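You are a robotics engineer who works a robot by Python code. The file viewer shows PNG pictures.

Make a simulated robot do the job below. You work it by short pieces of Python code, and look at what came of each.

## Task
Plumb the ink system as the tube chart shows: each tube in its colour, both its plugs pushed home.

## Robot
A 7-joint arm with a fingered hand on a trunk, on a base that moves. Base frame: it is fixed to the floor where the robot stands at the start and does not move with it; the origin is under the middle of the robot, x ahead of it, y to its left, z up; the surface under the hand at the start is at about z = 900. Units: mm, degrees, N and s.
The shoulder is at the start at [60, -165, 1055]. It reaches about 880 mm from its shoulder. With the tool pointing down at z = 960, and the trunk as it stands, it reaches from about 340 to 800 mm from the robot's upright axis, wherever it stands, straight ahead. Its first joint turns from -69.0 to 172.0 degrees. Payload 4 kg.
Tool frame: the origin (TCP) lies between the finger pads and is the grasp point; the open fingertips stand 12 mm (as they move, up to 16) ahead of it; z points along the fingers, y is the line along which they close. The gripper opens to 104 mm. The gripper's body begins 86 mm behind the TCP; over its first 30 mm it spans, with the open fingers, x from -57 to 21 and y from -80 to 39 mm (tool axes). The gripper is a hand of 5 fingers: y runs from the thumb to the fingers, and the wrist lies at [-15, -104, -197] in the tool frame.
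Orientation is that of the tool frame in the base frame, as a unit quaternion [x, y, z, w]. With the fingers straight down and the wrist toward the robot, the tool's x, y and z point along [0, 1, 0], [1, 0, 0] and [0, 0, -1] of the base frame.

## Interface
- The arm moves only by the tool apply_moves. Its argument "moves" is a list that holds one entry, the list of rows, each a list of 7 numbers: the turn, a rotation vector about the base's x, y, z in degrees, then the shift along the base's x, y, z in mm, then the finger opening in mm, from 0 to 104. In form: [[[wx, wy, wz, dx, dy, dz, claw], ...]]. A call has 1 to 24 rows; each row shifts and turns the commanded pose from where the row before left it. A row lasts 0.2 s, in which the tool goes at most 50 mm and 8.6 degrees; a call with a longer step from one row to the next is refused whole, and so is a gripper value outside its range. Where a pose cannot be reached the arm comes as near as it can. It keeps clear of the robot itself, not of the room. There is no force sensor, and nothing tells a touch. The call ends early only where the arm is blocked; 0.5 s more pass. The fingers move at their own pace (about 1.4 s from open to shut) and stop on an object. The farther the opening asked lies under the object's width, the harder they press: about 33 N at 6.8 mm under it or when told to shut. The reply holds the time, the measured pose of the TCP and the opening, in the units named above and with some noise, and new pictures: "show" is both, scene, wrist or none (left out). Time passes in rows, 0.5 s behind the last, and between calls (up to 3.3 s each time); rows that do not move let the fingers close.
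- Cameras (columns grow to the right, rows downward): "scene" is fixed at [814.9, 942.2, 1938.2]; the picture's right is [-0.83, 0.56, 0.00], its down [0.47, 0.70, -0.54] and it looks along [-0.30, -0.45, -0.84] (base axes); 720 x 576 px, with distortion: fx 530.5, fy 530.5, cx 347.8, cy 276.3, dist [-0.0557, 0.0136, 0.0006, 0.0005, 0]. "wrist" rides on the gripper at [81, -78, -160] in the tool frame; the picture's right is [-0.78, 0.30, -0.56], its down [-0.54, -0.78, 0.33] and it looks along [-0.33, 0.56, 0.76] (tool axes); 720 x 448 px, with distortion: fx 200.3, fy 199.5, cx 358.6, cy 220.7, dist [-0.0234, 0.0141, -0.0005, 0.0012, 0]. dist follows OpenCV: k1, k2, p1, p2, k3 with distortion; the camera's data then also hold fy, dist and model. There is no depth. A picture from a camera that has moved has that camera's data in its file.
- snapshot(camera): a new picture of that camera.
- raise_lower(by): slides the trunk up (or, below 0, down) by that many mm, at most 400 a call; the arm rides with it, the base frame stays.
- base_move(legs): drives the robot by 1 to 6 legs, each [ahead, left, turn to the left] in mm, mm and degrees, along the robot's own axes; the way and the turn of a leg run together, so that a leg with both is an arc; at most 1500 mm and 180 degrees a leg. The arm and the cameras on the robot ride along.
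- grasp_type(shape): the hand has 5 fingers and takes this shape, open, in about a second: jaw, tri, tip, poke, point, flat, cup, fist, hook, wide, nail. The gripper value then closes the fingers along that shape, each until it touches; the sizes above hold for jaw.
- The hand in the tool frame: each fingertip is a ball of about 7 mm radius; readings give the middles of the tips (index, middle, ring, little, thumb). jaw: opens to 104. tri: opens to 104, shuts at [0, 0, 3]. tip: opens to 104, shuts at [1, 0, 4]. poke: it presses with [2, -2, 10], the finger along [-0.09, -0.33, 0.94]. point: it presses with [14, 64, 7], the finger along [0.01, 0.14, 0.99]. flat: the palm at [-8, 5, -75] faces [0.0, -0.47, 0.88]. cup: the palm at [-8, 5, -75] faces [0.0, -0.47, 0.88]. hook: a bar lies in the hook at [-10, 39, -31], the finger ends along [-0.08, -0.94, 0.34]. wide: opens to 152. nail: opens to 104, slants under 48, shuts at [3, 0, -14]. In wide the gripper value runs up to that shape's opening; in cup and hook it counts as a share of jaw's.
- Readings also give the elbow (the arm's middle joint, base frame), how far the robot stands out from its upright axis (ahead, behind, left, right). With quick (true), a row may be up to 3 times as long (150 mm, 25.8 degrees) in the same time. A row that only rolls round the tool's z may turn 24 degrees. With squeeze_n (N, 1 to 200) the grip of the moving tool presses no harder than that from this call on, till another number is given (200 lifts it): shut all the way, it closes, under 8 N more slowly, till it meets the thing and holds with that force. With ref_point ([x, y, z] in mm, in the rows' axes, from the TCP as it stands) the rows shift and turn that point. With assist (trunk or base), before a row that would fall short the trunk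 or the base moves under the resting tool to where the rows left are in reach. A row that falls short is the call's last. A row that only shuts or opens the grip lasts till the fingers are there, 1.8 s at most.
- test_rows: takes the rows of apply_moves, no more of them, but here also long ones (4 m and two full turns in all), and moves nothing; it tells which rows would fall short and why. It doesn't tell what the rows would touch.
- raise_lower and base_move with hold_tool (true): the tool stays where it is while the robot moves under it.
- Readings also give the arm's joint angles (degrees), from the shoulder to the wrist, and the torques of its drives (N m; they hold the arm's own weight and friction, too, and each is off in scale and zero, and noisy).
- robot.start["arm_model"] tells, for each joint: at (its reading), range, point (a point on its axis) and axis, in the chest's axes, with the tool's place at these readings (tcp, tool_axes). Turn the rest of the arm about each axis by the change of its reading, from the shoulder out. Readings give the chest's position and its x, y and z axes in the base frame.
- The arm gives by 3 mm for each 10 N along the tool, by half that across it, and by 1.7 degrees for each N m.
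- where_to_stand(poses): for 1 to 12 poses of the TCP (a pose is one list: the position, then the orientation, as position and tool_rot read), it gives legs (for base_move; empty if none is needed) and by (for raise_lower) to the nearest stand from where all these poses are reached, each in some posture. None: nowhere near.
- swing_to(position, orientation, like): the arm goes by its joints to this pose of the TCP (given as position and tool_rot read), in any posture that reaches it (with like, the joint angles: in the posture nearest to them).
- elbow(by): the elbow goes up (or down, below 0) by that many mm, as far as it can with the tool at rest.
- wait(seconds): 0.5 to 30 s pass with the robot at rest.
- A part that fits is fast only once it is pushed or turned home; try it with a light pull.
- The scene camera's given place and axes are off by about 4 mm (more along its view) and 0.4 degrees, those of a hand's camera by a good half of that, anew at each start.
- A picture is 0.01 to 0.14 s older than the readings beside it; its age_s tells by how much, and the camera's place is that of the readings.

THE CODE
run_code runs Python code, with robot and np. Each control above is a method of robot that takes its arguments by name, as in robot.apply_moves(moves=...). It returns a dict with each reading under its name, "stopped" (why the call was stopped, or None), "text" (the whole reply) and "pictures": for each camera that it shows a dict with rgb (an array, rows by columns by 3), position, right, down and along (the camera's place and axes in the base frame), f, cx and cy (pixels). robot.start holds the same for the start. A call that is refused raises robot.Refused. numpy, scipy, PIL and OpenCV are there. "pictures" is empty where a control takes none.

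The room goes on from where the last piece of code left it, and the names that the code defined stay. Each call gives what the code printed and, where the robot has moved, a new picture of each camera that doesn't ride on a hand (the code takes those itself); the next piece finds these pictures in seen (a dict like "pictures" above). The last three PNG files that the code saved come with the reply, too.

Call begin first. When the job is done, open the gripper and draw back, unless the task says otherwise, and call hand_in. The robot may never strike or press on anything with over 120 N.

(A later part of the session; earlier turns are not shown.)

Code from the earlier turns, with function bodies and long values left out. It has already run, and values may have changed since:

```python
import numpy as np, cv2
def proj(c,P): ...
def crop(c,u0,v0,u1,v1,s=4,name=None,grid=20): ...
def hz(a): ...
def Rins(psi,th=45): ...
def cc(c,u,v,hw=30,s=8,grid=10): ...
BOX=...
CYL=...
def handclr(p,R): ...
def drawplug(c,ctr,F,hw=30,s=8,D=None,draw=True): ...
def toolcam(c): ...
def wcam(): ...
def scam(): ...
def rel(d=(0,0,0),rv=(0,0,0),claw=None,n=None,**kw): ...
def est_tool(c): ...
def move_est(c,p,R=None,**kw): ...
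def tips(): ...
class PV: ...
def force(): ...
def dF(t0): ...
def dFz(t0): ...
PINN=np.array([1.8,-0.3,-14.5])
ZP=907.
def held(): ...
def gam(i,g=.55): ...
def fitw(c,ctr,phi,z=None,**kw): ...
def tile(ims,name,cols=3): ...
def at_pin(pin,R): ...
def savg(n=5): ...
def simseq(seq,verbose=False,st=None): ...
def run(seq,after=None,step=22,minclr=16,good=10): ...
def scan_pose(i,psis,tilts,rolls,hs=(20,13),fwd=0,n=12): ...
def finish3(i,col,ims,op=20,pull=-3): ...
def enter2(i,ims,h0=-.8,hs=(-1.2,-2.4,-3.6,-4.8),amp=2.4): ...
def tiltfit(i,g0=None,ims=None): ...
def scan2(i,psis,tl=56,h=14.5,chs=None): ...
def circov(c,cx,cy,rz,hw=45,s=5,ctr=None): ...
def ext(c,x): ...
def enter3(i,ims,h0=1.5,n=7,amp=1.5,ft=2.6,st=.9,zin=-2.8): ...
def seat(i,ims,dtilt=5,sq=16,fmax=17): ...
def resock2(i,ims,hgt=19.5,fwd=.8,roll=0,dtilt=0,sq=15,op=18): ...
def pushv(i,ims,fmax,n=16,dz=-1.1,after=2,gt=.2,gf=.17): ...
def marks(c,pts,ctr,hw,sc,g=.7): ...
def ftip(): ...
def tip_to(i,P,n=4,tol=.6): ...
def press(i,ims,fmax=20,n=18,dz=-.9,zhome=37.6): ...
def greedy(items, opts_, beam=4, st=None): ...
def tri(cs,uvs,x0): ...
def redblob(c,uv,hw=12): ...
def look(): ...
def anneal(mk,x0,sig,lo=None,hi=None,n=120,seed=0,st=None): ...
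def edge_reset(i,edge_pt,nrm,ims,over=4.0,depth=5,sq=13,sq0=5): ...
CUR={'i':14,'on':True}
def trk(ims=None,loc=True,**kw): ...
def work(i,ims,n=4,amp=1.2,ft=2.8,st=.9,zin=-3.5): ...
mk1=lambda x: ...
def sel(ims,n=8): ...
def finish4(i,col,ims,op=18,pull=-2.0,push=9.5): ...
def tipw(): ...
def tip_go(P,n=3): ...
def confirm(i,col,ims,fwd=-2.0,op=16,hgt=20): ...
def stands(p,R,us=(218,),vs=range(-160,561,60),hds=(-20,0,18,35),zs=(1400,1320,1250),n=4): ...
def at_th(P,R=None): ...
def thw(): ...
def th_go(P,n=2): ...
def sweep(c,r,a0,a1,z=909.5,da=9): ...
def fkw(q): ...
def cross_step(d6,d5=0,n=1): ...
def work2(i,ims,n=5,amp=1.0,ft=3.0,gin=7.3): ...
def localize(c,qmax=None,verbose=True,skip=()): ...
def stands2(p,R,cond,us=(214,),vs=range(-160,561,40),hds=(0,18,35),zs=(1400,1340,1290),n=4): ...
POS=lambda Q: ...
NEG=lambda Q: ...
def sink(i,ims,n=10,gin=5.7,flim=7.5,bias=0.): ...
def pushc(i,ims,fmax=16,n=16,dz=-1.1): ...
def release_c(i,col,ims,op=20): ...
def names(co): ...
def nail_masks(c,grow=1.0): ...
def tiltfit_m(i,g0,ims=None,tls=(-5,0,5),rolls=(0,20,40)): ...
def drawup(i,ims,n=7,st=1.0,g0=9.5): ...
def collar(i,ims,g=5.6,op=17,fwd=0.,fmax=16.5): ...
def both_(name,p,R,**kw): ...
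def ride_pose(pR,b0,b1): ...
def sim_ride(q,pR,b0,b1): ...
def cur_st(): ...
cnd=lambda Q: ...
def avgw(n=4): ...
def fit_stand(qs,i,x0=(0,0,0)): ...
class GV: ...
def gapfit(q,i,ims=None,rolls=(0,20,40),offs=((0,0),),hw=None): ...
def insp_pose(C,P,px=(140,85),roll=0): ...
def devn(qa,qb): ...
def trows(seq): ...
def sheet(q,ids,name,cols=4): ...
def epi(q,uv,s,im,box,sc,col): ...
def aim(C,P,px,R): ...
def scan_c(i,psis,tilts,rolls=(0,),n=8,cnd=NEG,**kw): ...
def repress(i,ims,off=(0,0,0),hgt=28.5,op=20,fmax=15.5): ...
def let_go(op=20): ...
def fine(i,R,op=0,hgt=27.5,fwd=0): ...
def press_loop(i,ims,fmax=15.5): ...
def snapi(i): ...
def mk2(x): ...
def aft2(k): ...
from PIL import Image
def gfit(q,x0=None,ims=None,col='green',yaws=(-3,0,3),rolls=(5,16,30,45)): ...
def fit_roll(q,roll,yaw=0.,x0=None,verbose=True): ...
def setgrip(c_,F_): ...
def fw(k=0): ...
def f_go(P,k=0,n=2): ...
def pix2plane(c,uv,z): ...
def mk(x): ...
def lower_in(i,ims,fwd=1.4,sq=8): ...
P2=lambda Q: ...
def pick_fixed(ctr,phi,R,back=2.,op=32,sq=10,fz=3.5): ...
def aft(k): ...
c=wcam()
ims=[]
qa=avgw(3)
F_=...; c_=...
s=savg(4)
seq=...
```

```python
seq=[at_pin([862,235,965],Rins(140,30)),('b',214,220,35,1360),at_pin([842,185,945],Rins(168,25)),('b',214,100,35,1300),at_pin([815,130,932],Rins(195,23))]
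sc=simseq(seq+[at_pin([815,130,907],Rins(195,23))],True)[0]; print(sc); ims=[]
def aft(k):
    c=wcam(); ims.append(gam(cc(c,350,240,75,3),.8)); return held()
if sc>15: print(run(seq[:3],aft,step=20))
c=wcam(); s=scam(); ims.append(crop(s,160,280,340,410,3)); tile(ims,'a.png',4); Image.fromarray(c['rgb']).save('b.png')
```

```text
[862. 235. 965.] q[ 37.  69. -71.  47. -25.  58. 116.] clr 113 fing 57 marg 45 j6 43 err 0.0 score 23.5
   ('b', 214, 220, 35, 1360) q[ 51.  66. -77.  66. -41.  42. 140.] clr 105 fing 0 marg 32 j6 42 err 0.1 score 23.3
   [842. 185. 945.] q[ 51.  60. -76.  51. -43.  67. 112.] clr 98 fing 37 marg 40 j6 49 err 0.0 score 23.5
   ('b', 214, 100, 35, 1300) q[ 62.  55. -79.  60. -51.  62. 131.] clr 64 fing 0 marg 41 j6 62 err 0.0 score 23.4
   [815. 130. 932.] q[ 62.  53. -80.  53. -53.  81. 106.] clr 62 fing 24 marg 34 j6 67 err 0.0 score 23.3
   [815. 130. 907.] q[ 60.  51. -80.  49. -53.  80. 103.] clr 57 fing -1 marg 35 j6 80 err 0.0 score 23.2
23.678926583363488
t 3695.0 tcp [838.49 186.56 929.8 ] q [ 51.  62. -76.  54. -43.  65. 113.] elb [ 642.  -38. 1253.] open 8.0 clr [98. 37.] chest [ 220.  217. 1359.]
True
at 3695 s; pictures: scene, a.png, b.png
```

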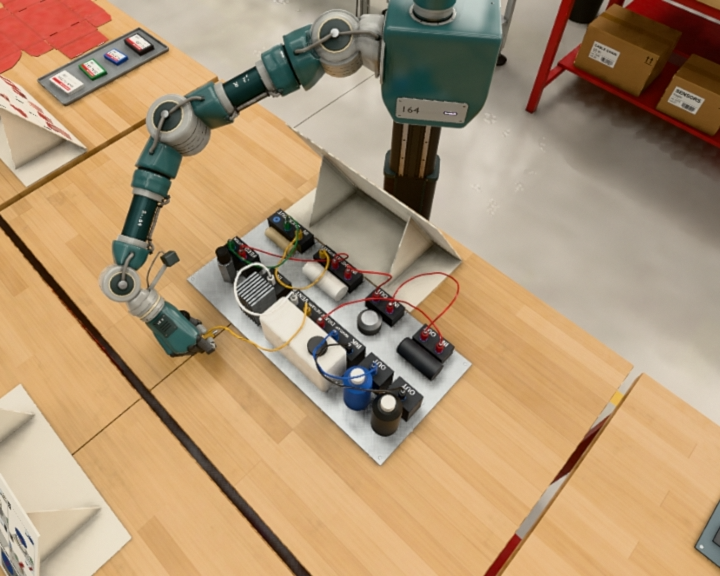

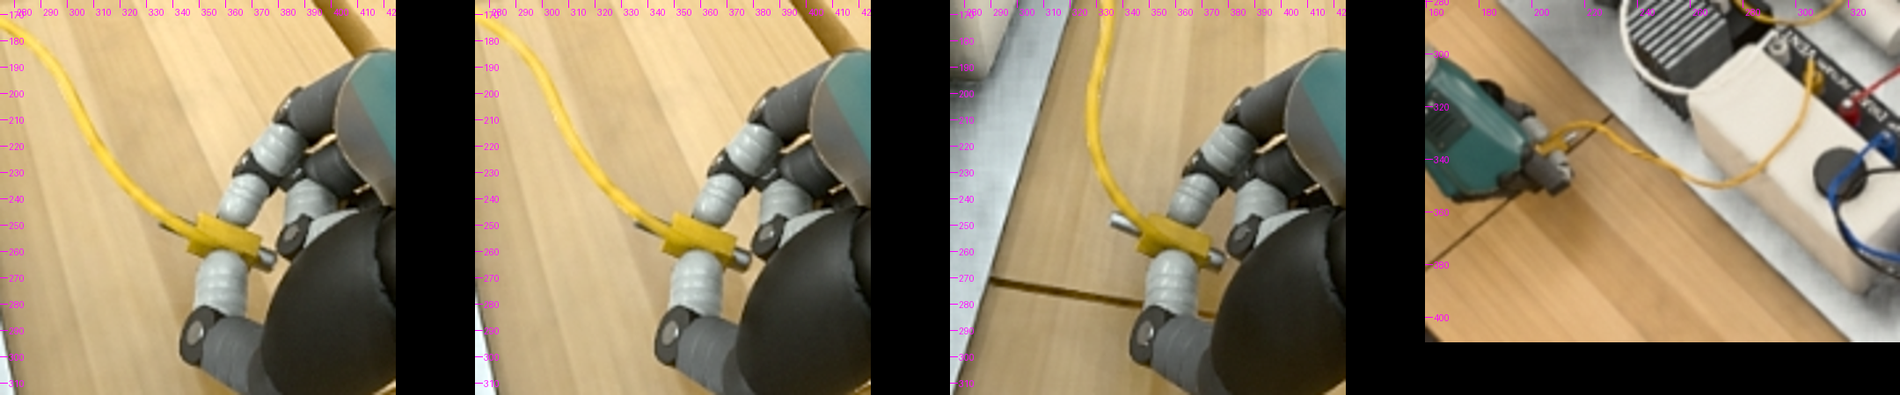

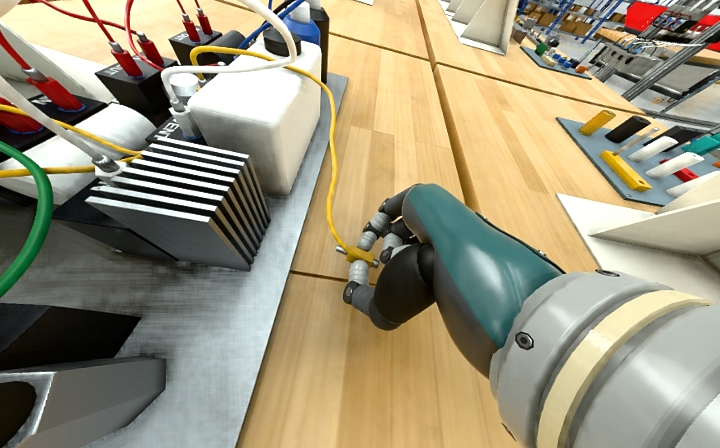

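```python
seq=[('b',212,110,35,1300),at_pin([817,140,930],Rins(195,23))]
ims=[]; print(run(seq,aft,step=20))
p,R=est_tool(wcam()); rel([0,0,-(p+R@PINN)[2]+ZP+11],n=2); t0=force()[0]
for k in range(9):
    rel([0,0,-1.3]); f=dFz(t0)
    if f>1.8: break
p,R=est_tool(wcam()); print('down at',(p+R@PINN).round(1),round(f,1)); ims.append(gam(cc(wcam(),350,240,75,3),.8))
rel(claw=14,n=2); rel(n=2); ims.append(gam(cc(wcam(),350,240,75,3),.8)); rel(claw=40,n=3); rel(n=1); ims.append(gam(cc(wcam(),350,240,75,3),.8))
tile(ims,'a.png',3)
```

```text
t 3701.5 tcp [814.39 137.98 915.1 ] q [ 62.  55. -79.  54. -53.  81. 106.] elb [ 667.  -94. 1203.] open 7.6 clr [57. 23.] chest [ 218.  109. 1299.]
True
down at [817.7 139.7 910.9] 3.2
at 3710 s; pictures: scene, a.png
```

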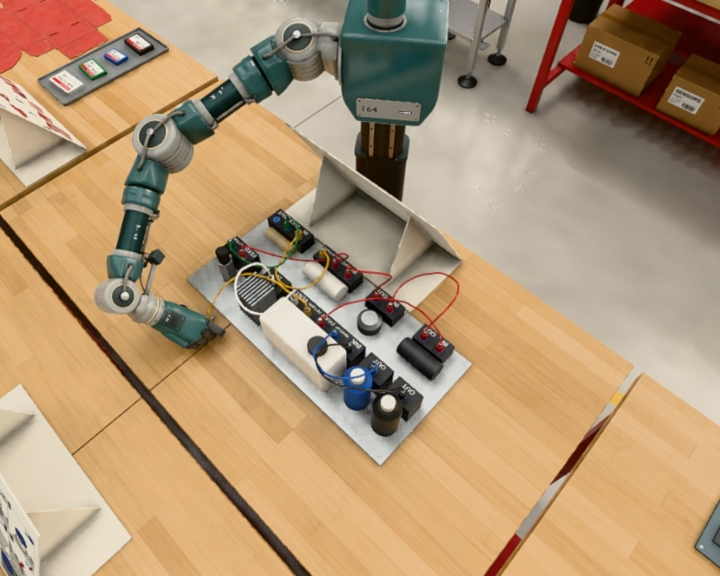

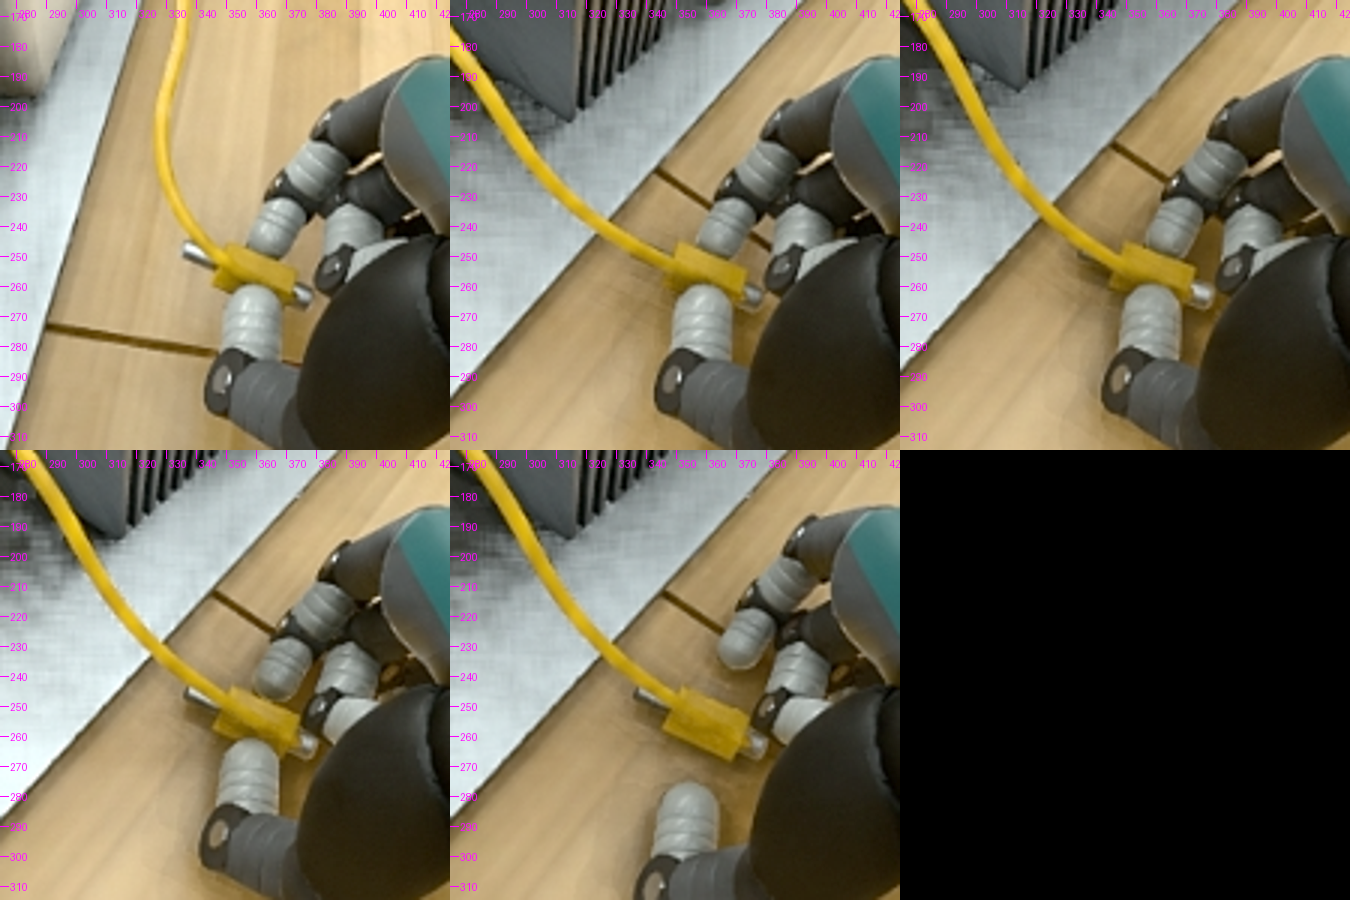

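```python
rel([0,0,30]); c=avgw(3); s=savg(5)
ctr,F,x,rs=fitw(c,np.array([815,141,ZP]),190,span=6,dphi=(-12,0,12)); print(ctr,x,rs)
Image.fromarray(c['rgb']).resize((1440,896),Image.LANCZOS).save('a.png'); crop(s,190,240,340,360,8).save('b.png')
```

```text
[815.79 138.57 907.  ] [815.79 138.57 188.96 -34.64] 8.852108024087968
at 3710 s; pictures: scene, a.png, b.png
```

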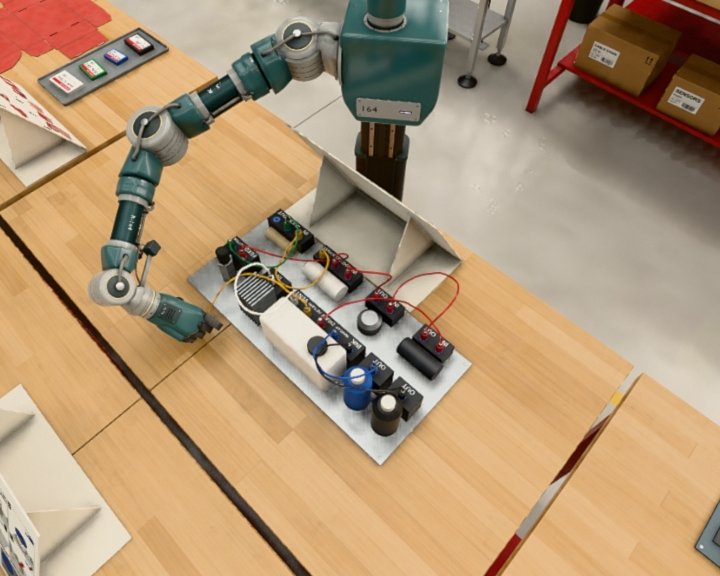

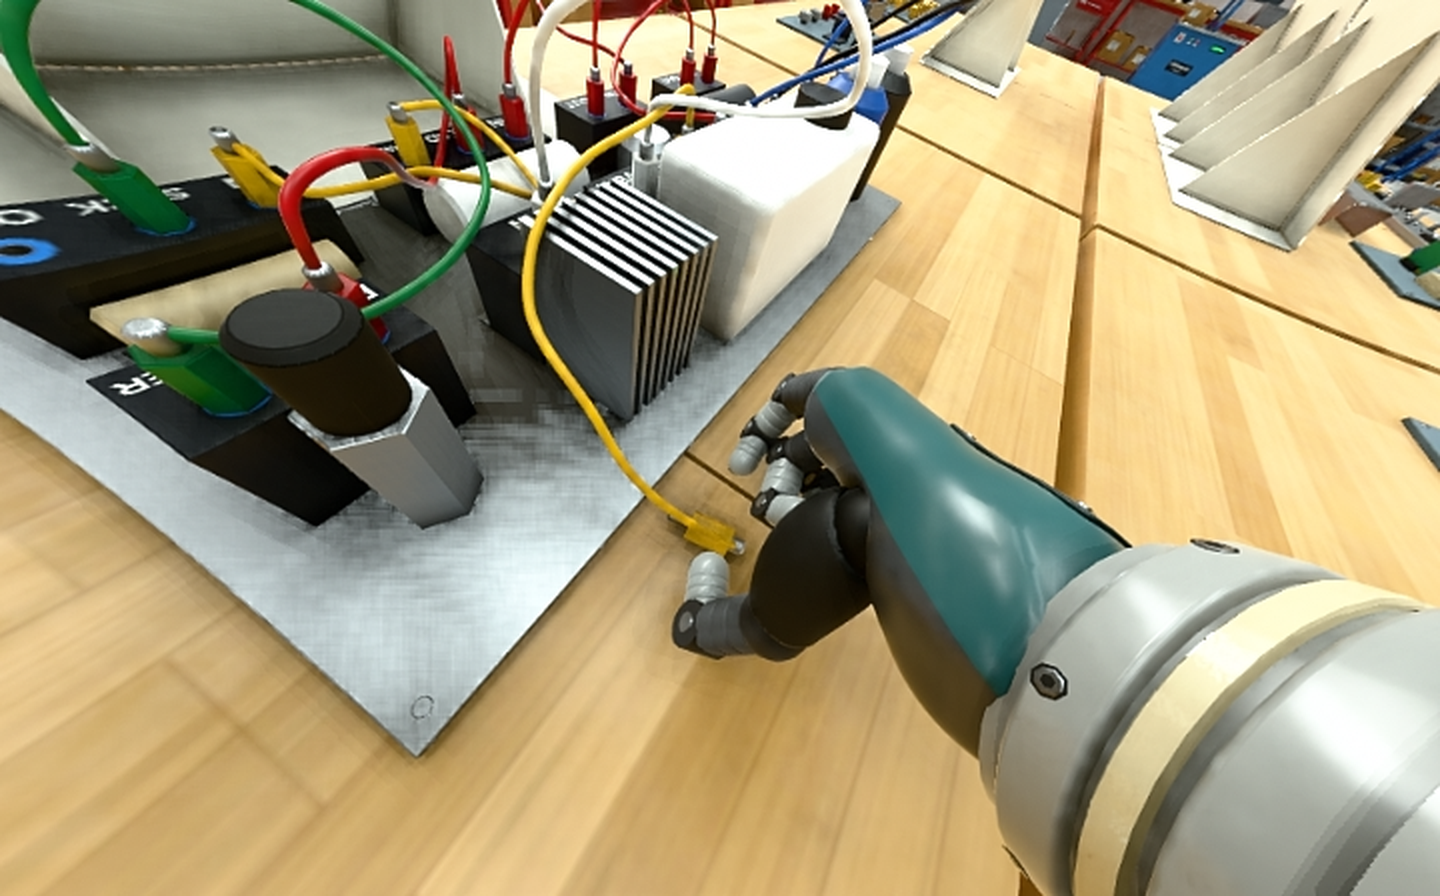

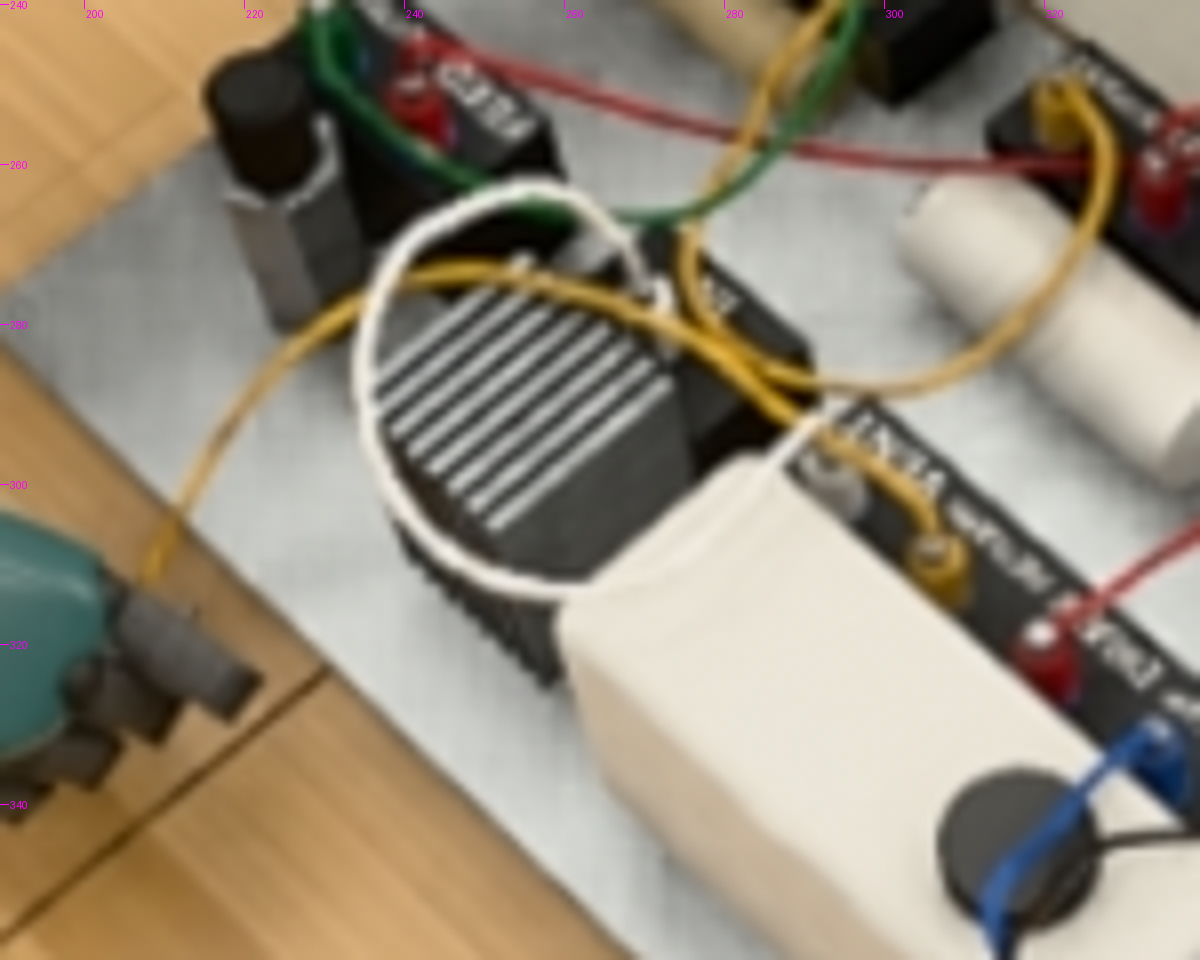

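```python
def ray(c,uv):
    from scipy.optimize import fsolve
    A=np.array([c['right'],c['down'],c['along']]); f=lambda xy:proj(c,c['position']+200*(np.r_[xy,1]@A))-uv
    xy=fsolve(f,(np.array(uv)-[c['cx'],c['cy']])/c['f']); d=np.r_[xy,1]@A; return d/np.linalg.norm(d)
def tri_curve(c,pw,s,ps):
    ps=np.array(ps,float); t=np.linspace(0,len(ps)-1,300); S=np.c_[np.interp(t,range(len(ps)),ps[:,0]),np.interp(t,range(len(ps)),ps[:,1])]; out=[]
    for uv in pw:
        d=ray(c,np.array(uv,float)); P=c['position']+np.arange(60,450,1.)[:,None]*d; Q=proj(s,P); D=np.linalg.norm(Q[:,None]-S[None],axis=2).min(1); k=np.argmin(D); out.append(P[k]); print(uv,P[k].round(),round(D[k],1))
    return np.array(out)
pw=np.array([(690,522),(655,497),(620,455),(585,402),(545,340),(528,285),(540,225),(575,170),(630,132),(680,103)])/2
ps=np.array([(140,600),(180,520),(230,420),(290,350),(370,295),(470,270),(580,295),(700,345),(800,415),(880,470),(925,510)])/8+[190,240]
TC=tri_curve(c,pw,s,ps); print(np.linalg.norm(np.diff(TC,axis=0),axis=1).sum()); print(BOX.round()); print(CYL.round()); print(fw(0),fw(4))
```

```text
[345. 261.] [806. 132. 921.] 1.2
[327.5 248.5] [787. 129. 930.] 0.1
[310.  227.5] [768. 127. 948.] 0.2
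[292.5 201. ] [749. 130. 965.] 0.2
[272.5 170. ] [725. 135. 977.] 0.1
[264.  142.5] [707. 146. 986.] 0.1
[270.  112.5] [668. 189. 975.] 0.1
[287.5  85. ] [672. 210. 996.] 0.1
[315.  66.] [ 666.  257. 1000.] 0.1
[340.   51.5] [ 664.  303. 1004.] 0.1
306.10671670111196
[[ 255. 1000. -503.  880.  900.]
 [ 487.  775.   13.  612.  906.]
 [ 637.  679.  545.  596.  967.]
 [ 637.  679.  469.  521.  967.]
 [ 637.  679.  244.  456.  967.]
 [ 637.  679.  171.  223.  967.]
 [ 637.  679.   34.  126.  967.]
 [ 680.  752.  255.  447. 1003.]
 [ 680.  740.  168.  228.  992.]
 [ 501.  543.  490.  582.  944.]
 [ 501.  543.  355.  447.  944.]
 [ 501.  543.  190.  322.  944.]
 [ 501.  543.   30.  162.  944.]
 [ 545.  590.  485.  590.  948.]
 [ 545.  585.  200.  310.  944.]
 [ 545.  570.   55.  140.  932.]
 [ 290.  480.   24.  446.  905.]]
[[ 717.  394.   20. 1016.]
 [ 711.  568.   27. 1000.]
 [ 711.  495.   27. 1000.]
 [ 711.  568.   13. 1026.]
 [ 711.  495.   13. 1026.]
 [ 699.   80.   14. 1013.]
 [ 571.  400.   23.  944.]
 [ 666.  495.    8.  988.]
 [ 665.  390.    8.  989.]
 [ 666.  570.    8.  988.]
 [ 666.  430.    8.  989.]
 [ 530.  556.    8.  965.]
 [ 665.  350.    8.  989.]
 [ 529.  516.    8.  965.]
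 [ 529.  421.    8.  965.]
 [ 529.  381.    8.  965.]
 [ 528.  296.    8.  965.]
 [ 665.  310.    8.  989.]
 [ 665.  270.    8.  989.]
 [ 664.  197.    8.  989.]
 [ 664.  100.    8.  989.]
 [ 528.  256.    8.  965.]
 [ 528.  216.    8.  965.]
 [ 528.  136.    8.  965.]
 [ 664.   60.    8.  989.]
 [ 527.   96.    8.  965.]]
[810.51 166.99 937.73] [825.47 112.5  938.97]
at 3710 s; pictures: none, as the robot has not moved
```

```python
sq=[at_pin([785,130,975],Rins(185,20)),at_pin([781,129,930],Rins(185,20)),at_pin([815,180,932],Rins(172,20)),at_pin([840,245,928],Rins(155,20))]
print(simseq(sq,True)[0])
for it in sq: a,b=handclr(*it); print(a.min().round())
```

```text
[785. 130. 975.] q[ 61.  69. -78.  77. -53.  68. 121.] clr 74 fing 36 marg 47 j6 68 err 0.0 score 23.5
   [781. 129. 930.] q[ 57.  66. -79.  74. -52.  65. 116.] clr 68 fing 17 marg 50 j6 65 err 0.0 score 23.5
   [815. 180. 932.] q[ 59.  61. -79.  70. -54.  57. 128.] clr 63 fing 23 marg 44 j6 57 err 0.0 score 23.4
   [840. 245. 928.] q[ 62.  56. -83.  71. -61.  42. 150.] clr 59 fing 20 marg 22 j6 42 err 0.0 score 23.1
23.52804975893029
36.0
17.0
24.0
20.0
at 3710 s; pictures: none, as the robot has not moved
```

```python
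rel([0,0,35],claw=26); ims=[]
print(run(sq[:1])); move_est(wcam(),*at_pin([782,129,950],Rins(185,20))); ims.append(cc(wcam(),350,240,75,3)); move_est(wcam(),*at_pin([779,129,927],Rins(185,20))); ims.append(cc(wcam(),350,240,75,3))
rel(claw=2,n=3,squeeze_n=4); rel(n=2); ims.append(cc(wcam(),350,240,75,3)); print(tips()); tile(ims,'a.png',3)
```

```text
t 3712.4 tcp [780.12 131.02 959.7 ] q [ 62.  69. -78.  80. -54.  67. 123.] elb [ 641. -166. 1237.] open 25.6 clr [76. 35.] chest [ 218.  109. 1300.]
True
(0.0, [3.2, 2.7, -13.6], [2.3, -8.5, -15.1])
at 3717 s; pictures: scene, a.png
```

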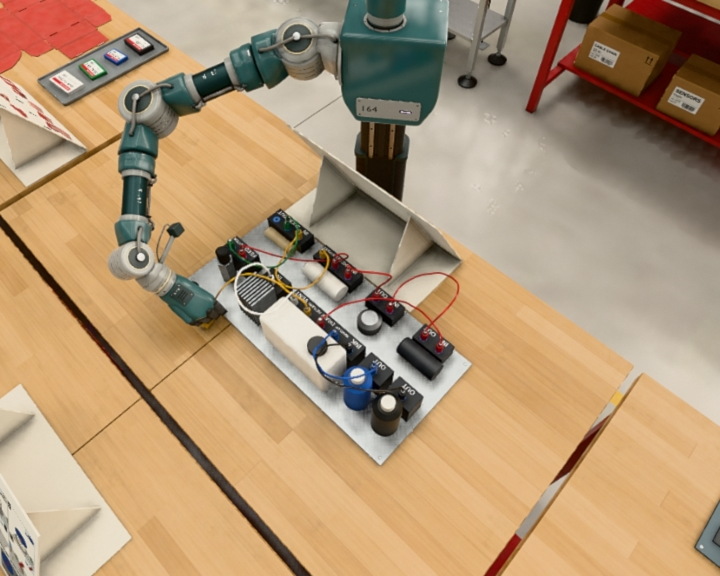

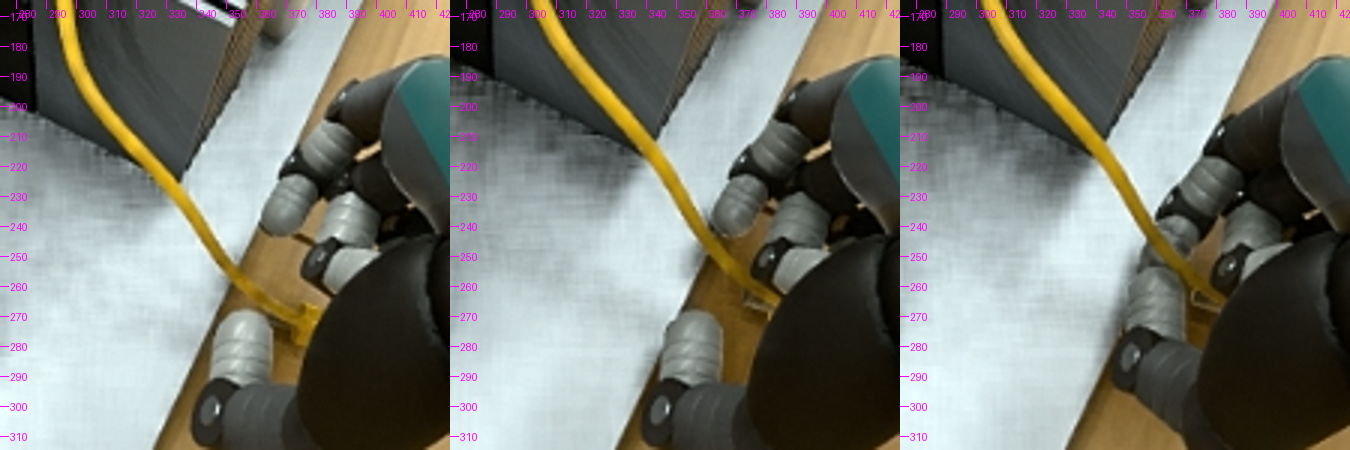

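```python
sq=[at_pin([797,165,938],Rins(180,20)),at_pin([820,210,935],Rins(168,20)),at_pin([838,245,928],Rins(157,20))]; ims=[]
def aft2(k):
    ims.append(cc(wcam(),350,250,90,3)); ims.append(crop(scam(),170,260,335,380,4)); return True
print(run(sq,aft2,step=15)); tile(ims,'a.png',2)
```

```text
t 3720.5 tcp [834.48 246.08 913.4 ] q [ 62.  57. -82.  72. -62.  43. 149.] elb [ 664. -107. 1206.] open 0.0 clr [59. 21.] chest [ 217.  110. 1299.]
True
at 3720 s; pictures: scene, a.png
```

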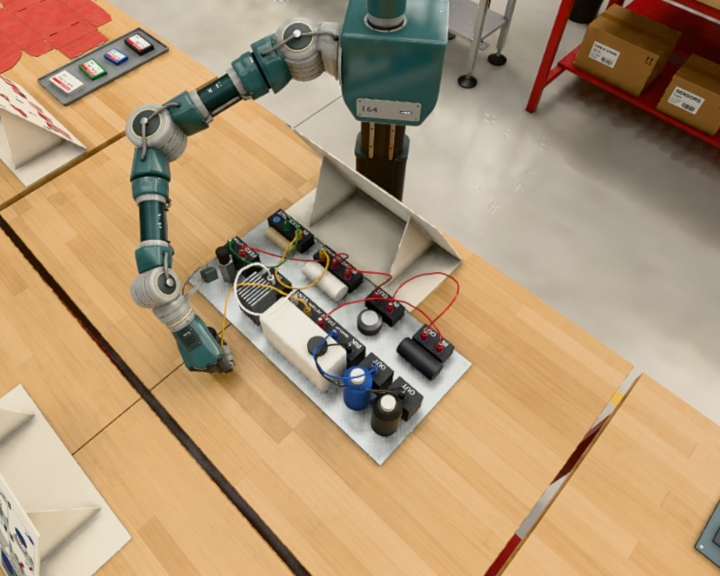

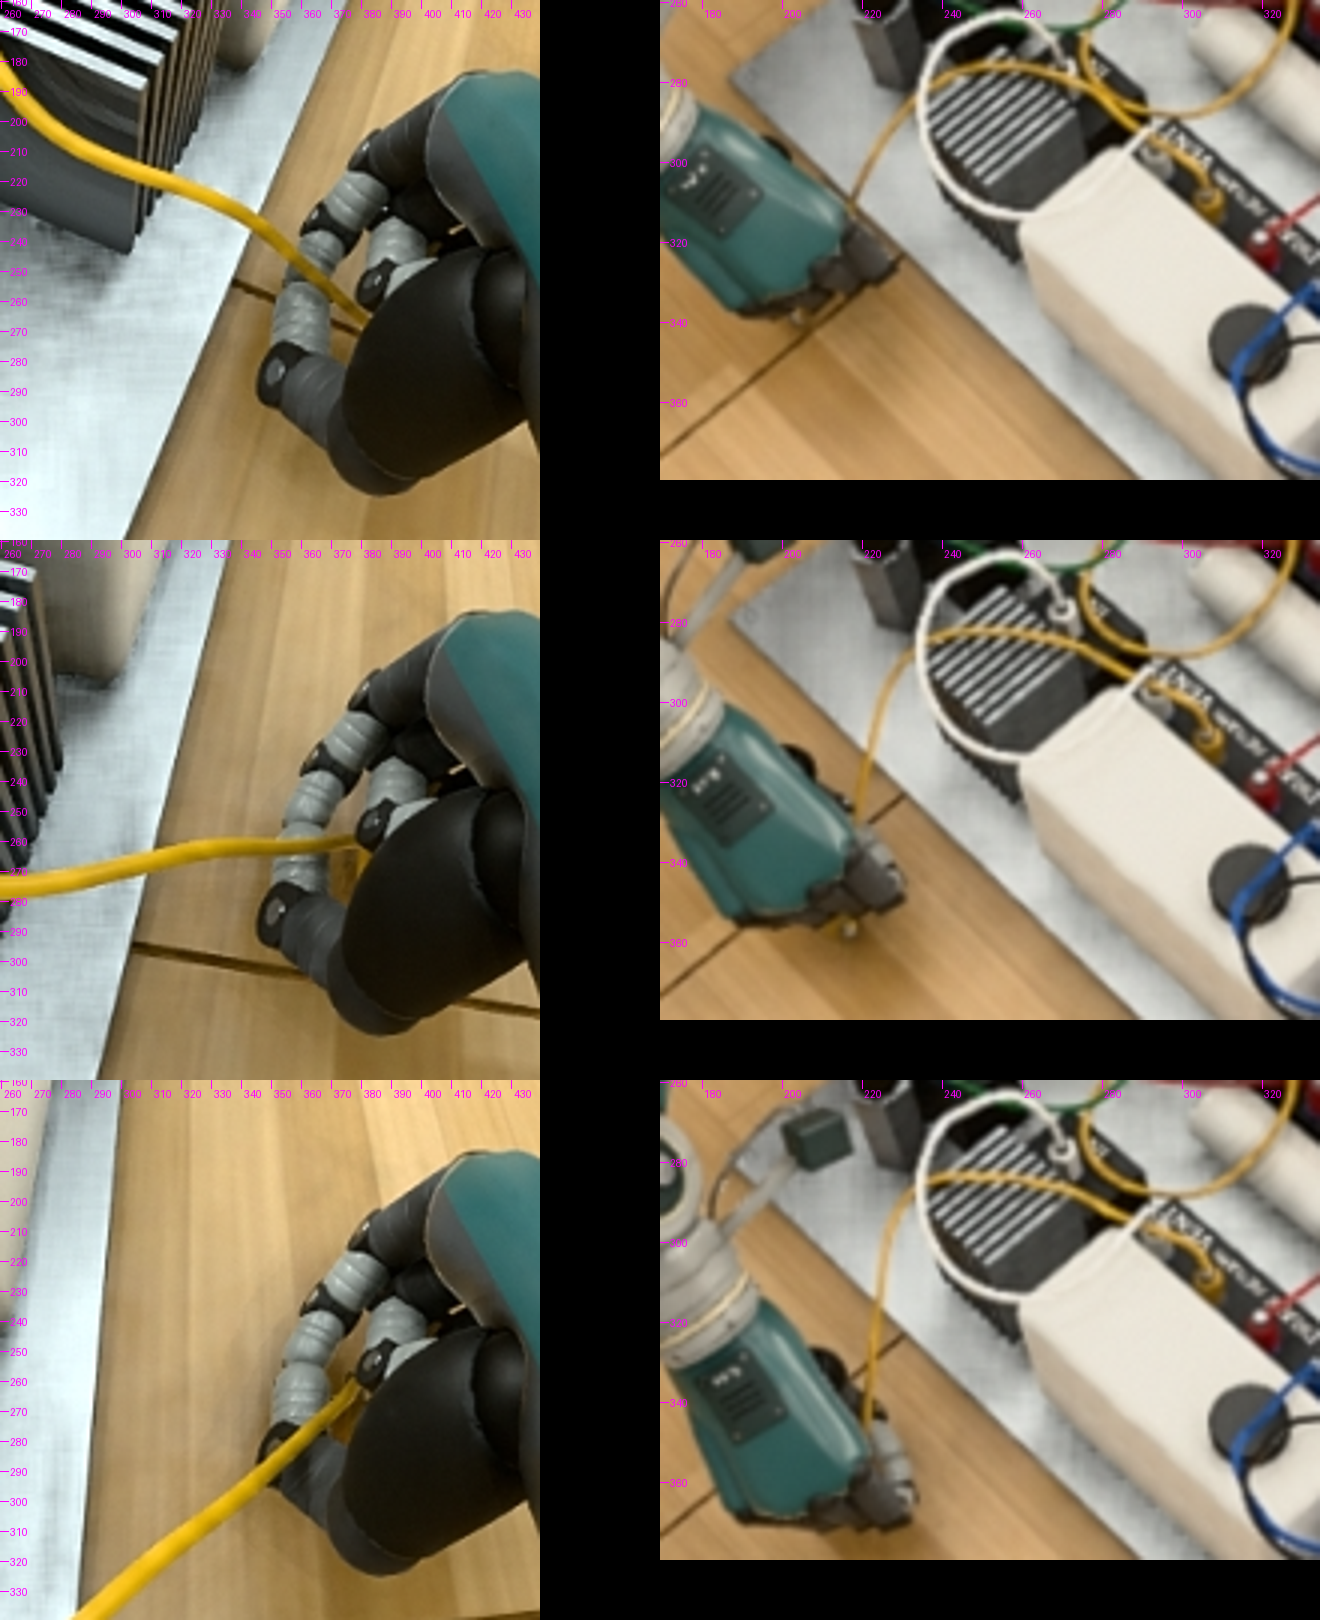

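```python
sq=[at_pin([828,238,955],Rins(160,25)),at_pin([818,228,990],Rins(163,35))]; ims=[]
print(simseq(sq,True)[0]); print([handclr(*it)[0].min().round() for it in sq])
def aft2(k):
    ims.append(cc(wcam(),350,260,70,4)); ims.append(crop(scam(),170,260,300,380,4.6)); return True
def aft2(k):
    ims.append(cc(wcam(),350,260,70,4)); ims.append(crop(scam(),170,260,290,380,5)); return True
print(run(sq,aft2,step=12)); tile(ims,'a.png',2)
```

```text
[828. 238. 955.] q[ 62.  57. -79.  70. -56.  51. 145.] clr 60 fing 47 marg 27 j6 51 err 0.0 score 23.1
   [818. 228. 990.] q[ 63.  57. -77.  65. -48.  63. 143.] clr 60 fing 62 marg 29 j6 63 err 0.1 score 23.1
23.572759178488703
[np.float64(47.0), np.float64(62.0)]
t 3723.5 tcp [809.69 230.5  978.3 ] q [ 63.  58. -77.  68. -49.  62. 145.] elb [ 664. -107. 1211.] open 0.0 clr [62. 60.] chest [ 218.  110. 1299.]
True
at 3724 s; pictures: scene, a.png
```

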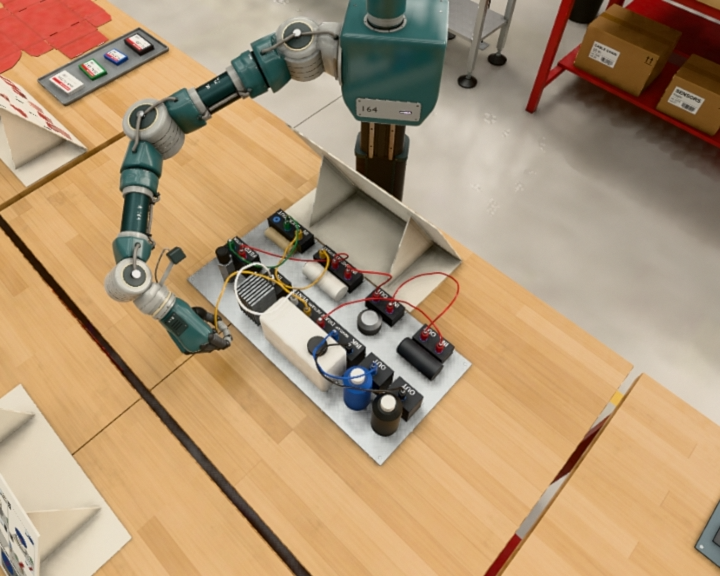

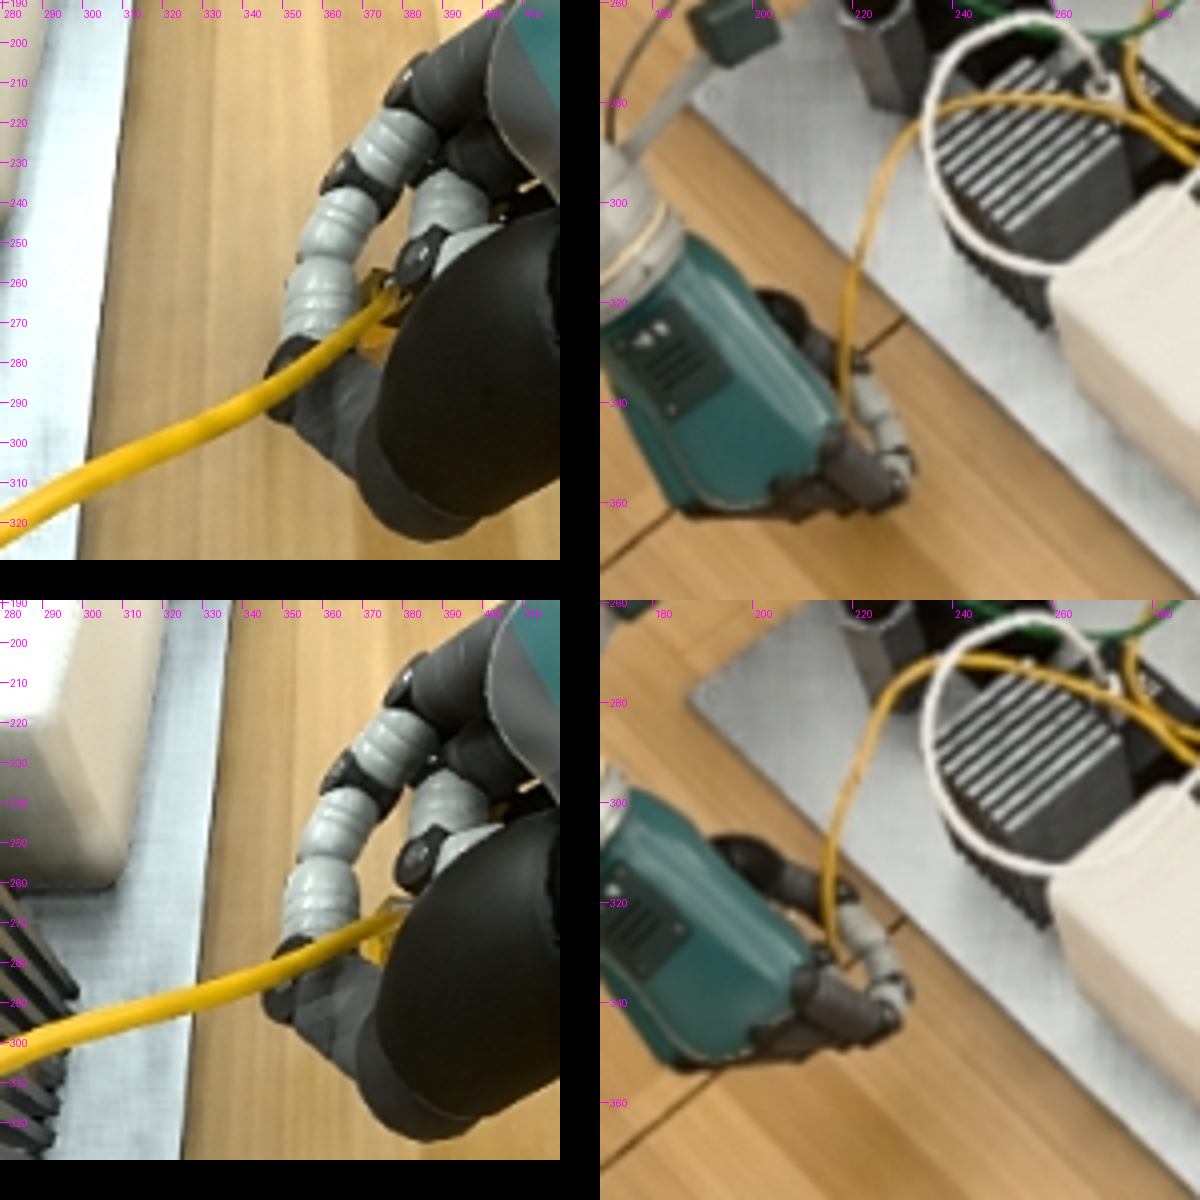

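```python
sq=[at_pin([826,250,960],Rins(168,20)),at_pin([826,250,940],Rins(170,15))]; ims=[]
print(simseq(sq,True)[0]); print([handclr(*it)[0].min().round() for it in sq])
print(run(sq,None,step=12)); ims.append(cc(wcam(),368,265,40,6))
for k in range(4):
    rel(4*hz(292)+[0,0,-3.5]); ims.append(cc(wcam(),368,265,40,6)); p,R=est_tool(wcam()); print((p+R@PINN).round(1))
ims.append(crop(savg(3),180,310,260,390,6)); tile(ims,'a.png',3)
```

```text
[826. 250. 960.] q[ 65.  55. -80.  69. -60.  54. 140.] clr 59 fing 52 marg 30 j6 54 err 0.0 score 23.2
   [826. 250. 940.] q[ 64.  55. -81.  70. -63.  51. 138.] clr 58 fing 32 marg 34 j6 51 err 0.0 score 23.2
23.648395971211244
[np.float64(52.0), np.float64(32.0)]
t 3727.4 tcp [823.37 251.47 926.5 ] q [ 65.  56. -83.  73. -63.  49. 140.] elb [ 672.  -96. 1214.] open 0.0 clr [60. 35.] chest [ 218.  110. 1299.]
True
[826.9 247.1 936.7]
[829.4 243.1 935.1]
[831.9 240.3 934.6]
[834.3 238.5 934.7]
at 3730 s; pictures: scene, a.png
```

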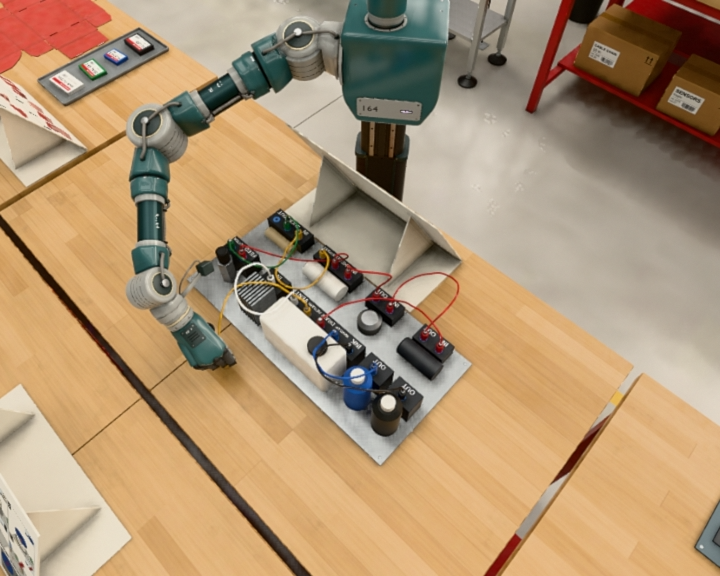

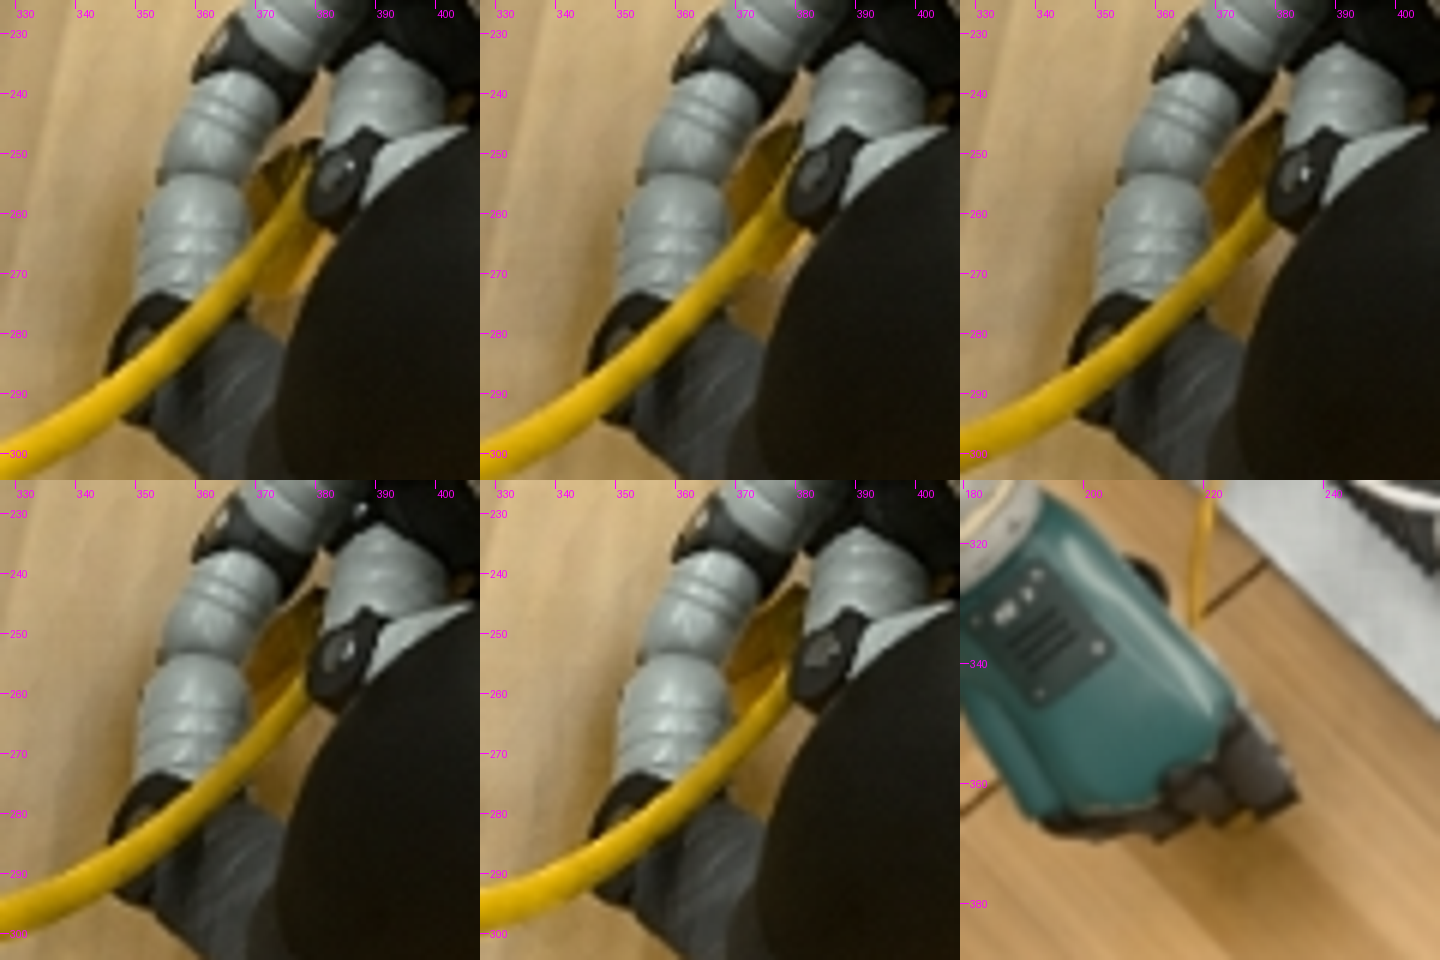

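```python
t1=force()[0]; rel([0,0,10]); print('relief',dF(t1).round(1)); p,R=est_tool(wcam()); print((p+R@PINN).round(1)); ims=[cc(wcam(),368,265,40,6)]
t1=force()[0]; rel([0,0,2]); print(dF(t1).round(1))
for k in range(3):
    rel(7*hz(270)+[0,0,-.5]); ims.append(cc(wcam(),368,265,40,6)); p,R=est_tool(wcam()); print((p+R@PINN).round(1),dF(t1).round(1))
ims.append(crop(savg(3),180,310,260,390,6)); tile(ims,'a.png',3)
```

```text
relief [ -0.7  -1.1 -13.1]
[831.1 236.6 937.1]
[-0.6  0.   0.5]
[831.3 228.8 939.3] [-0.4 -0.6  0.6]
[831.8 222.7 938.5] [-0.4  0.4 -0.9]
[831.9 215.5 936.7] [-1.1 -0.5  0.3]
at 3735 s; pictures: scene, a.png
```

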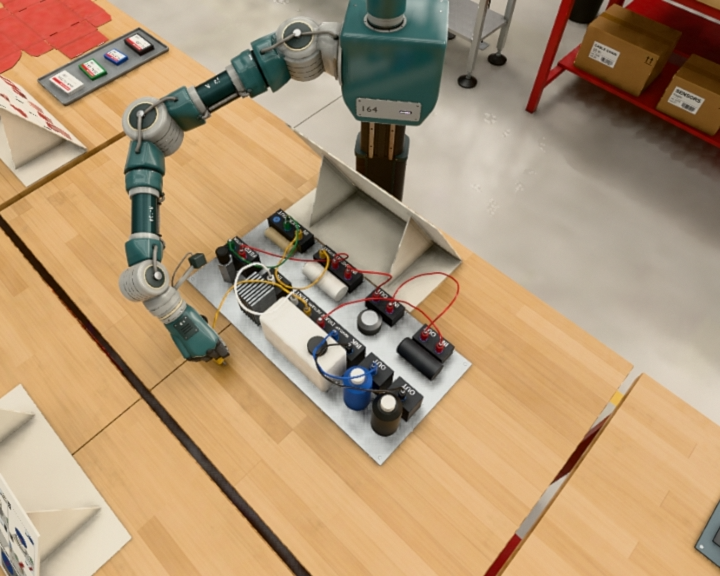

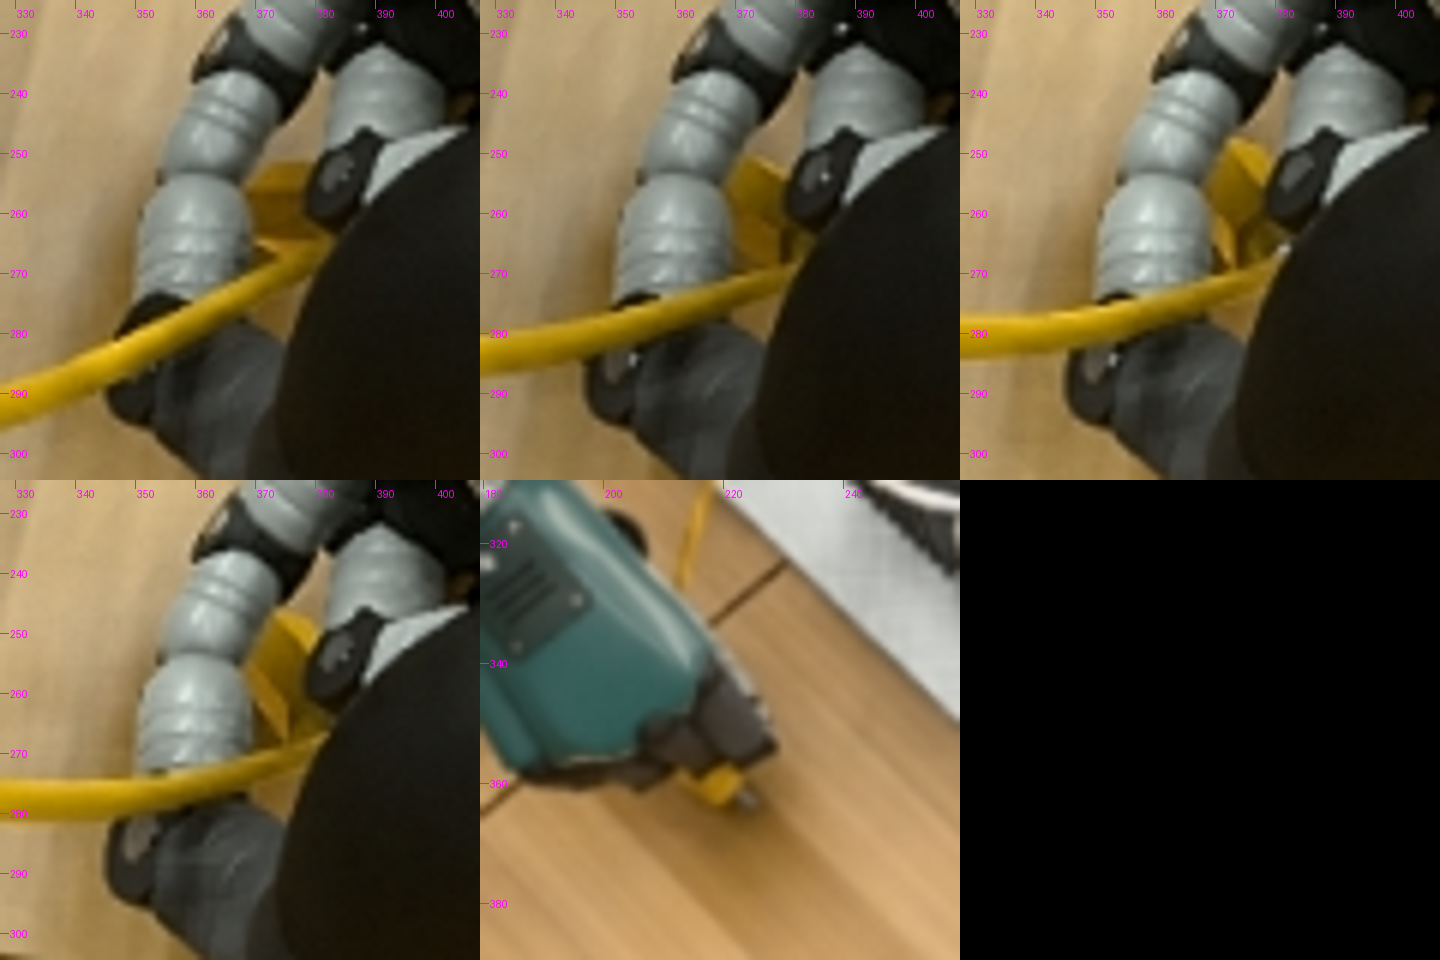

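```python
ims=[]; rel(5*hz(280)+[0,0,-5]); print(dF(t1).round(1)); ims.append(cc(wcam(),360,265,60,4))
for cl in (20,45,75):
    rel(claw=cl,n=2); rel(n=1); ims.append(cc(wcam(),360,265,60,4)); print(dF(t1).round(1),tips())
tile(ims,'a.png',4)
```

```text
[-0.4 -0.   0.7]
[-0.4 -0.1  0.4] (20.2, [2.5, 17.3, -14.2], [2.4, -17.8, -14.9])
[-1.5 -0.1  1. ] (45.4, [1.3, 29.2, -14.4], [0.8, -31.5, -15.1])
[-0.9  0.   1.1] (77.3, [0.0, 43.7, 4.1], [-0.2, -44.8, 3.2])
at 3740 s; pictures: scene, a.png
```

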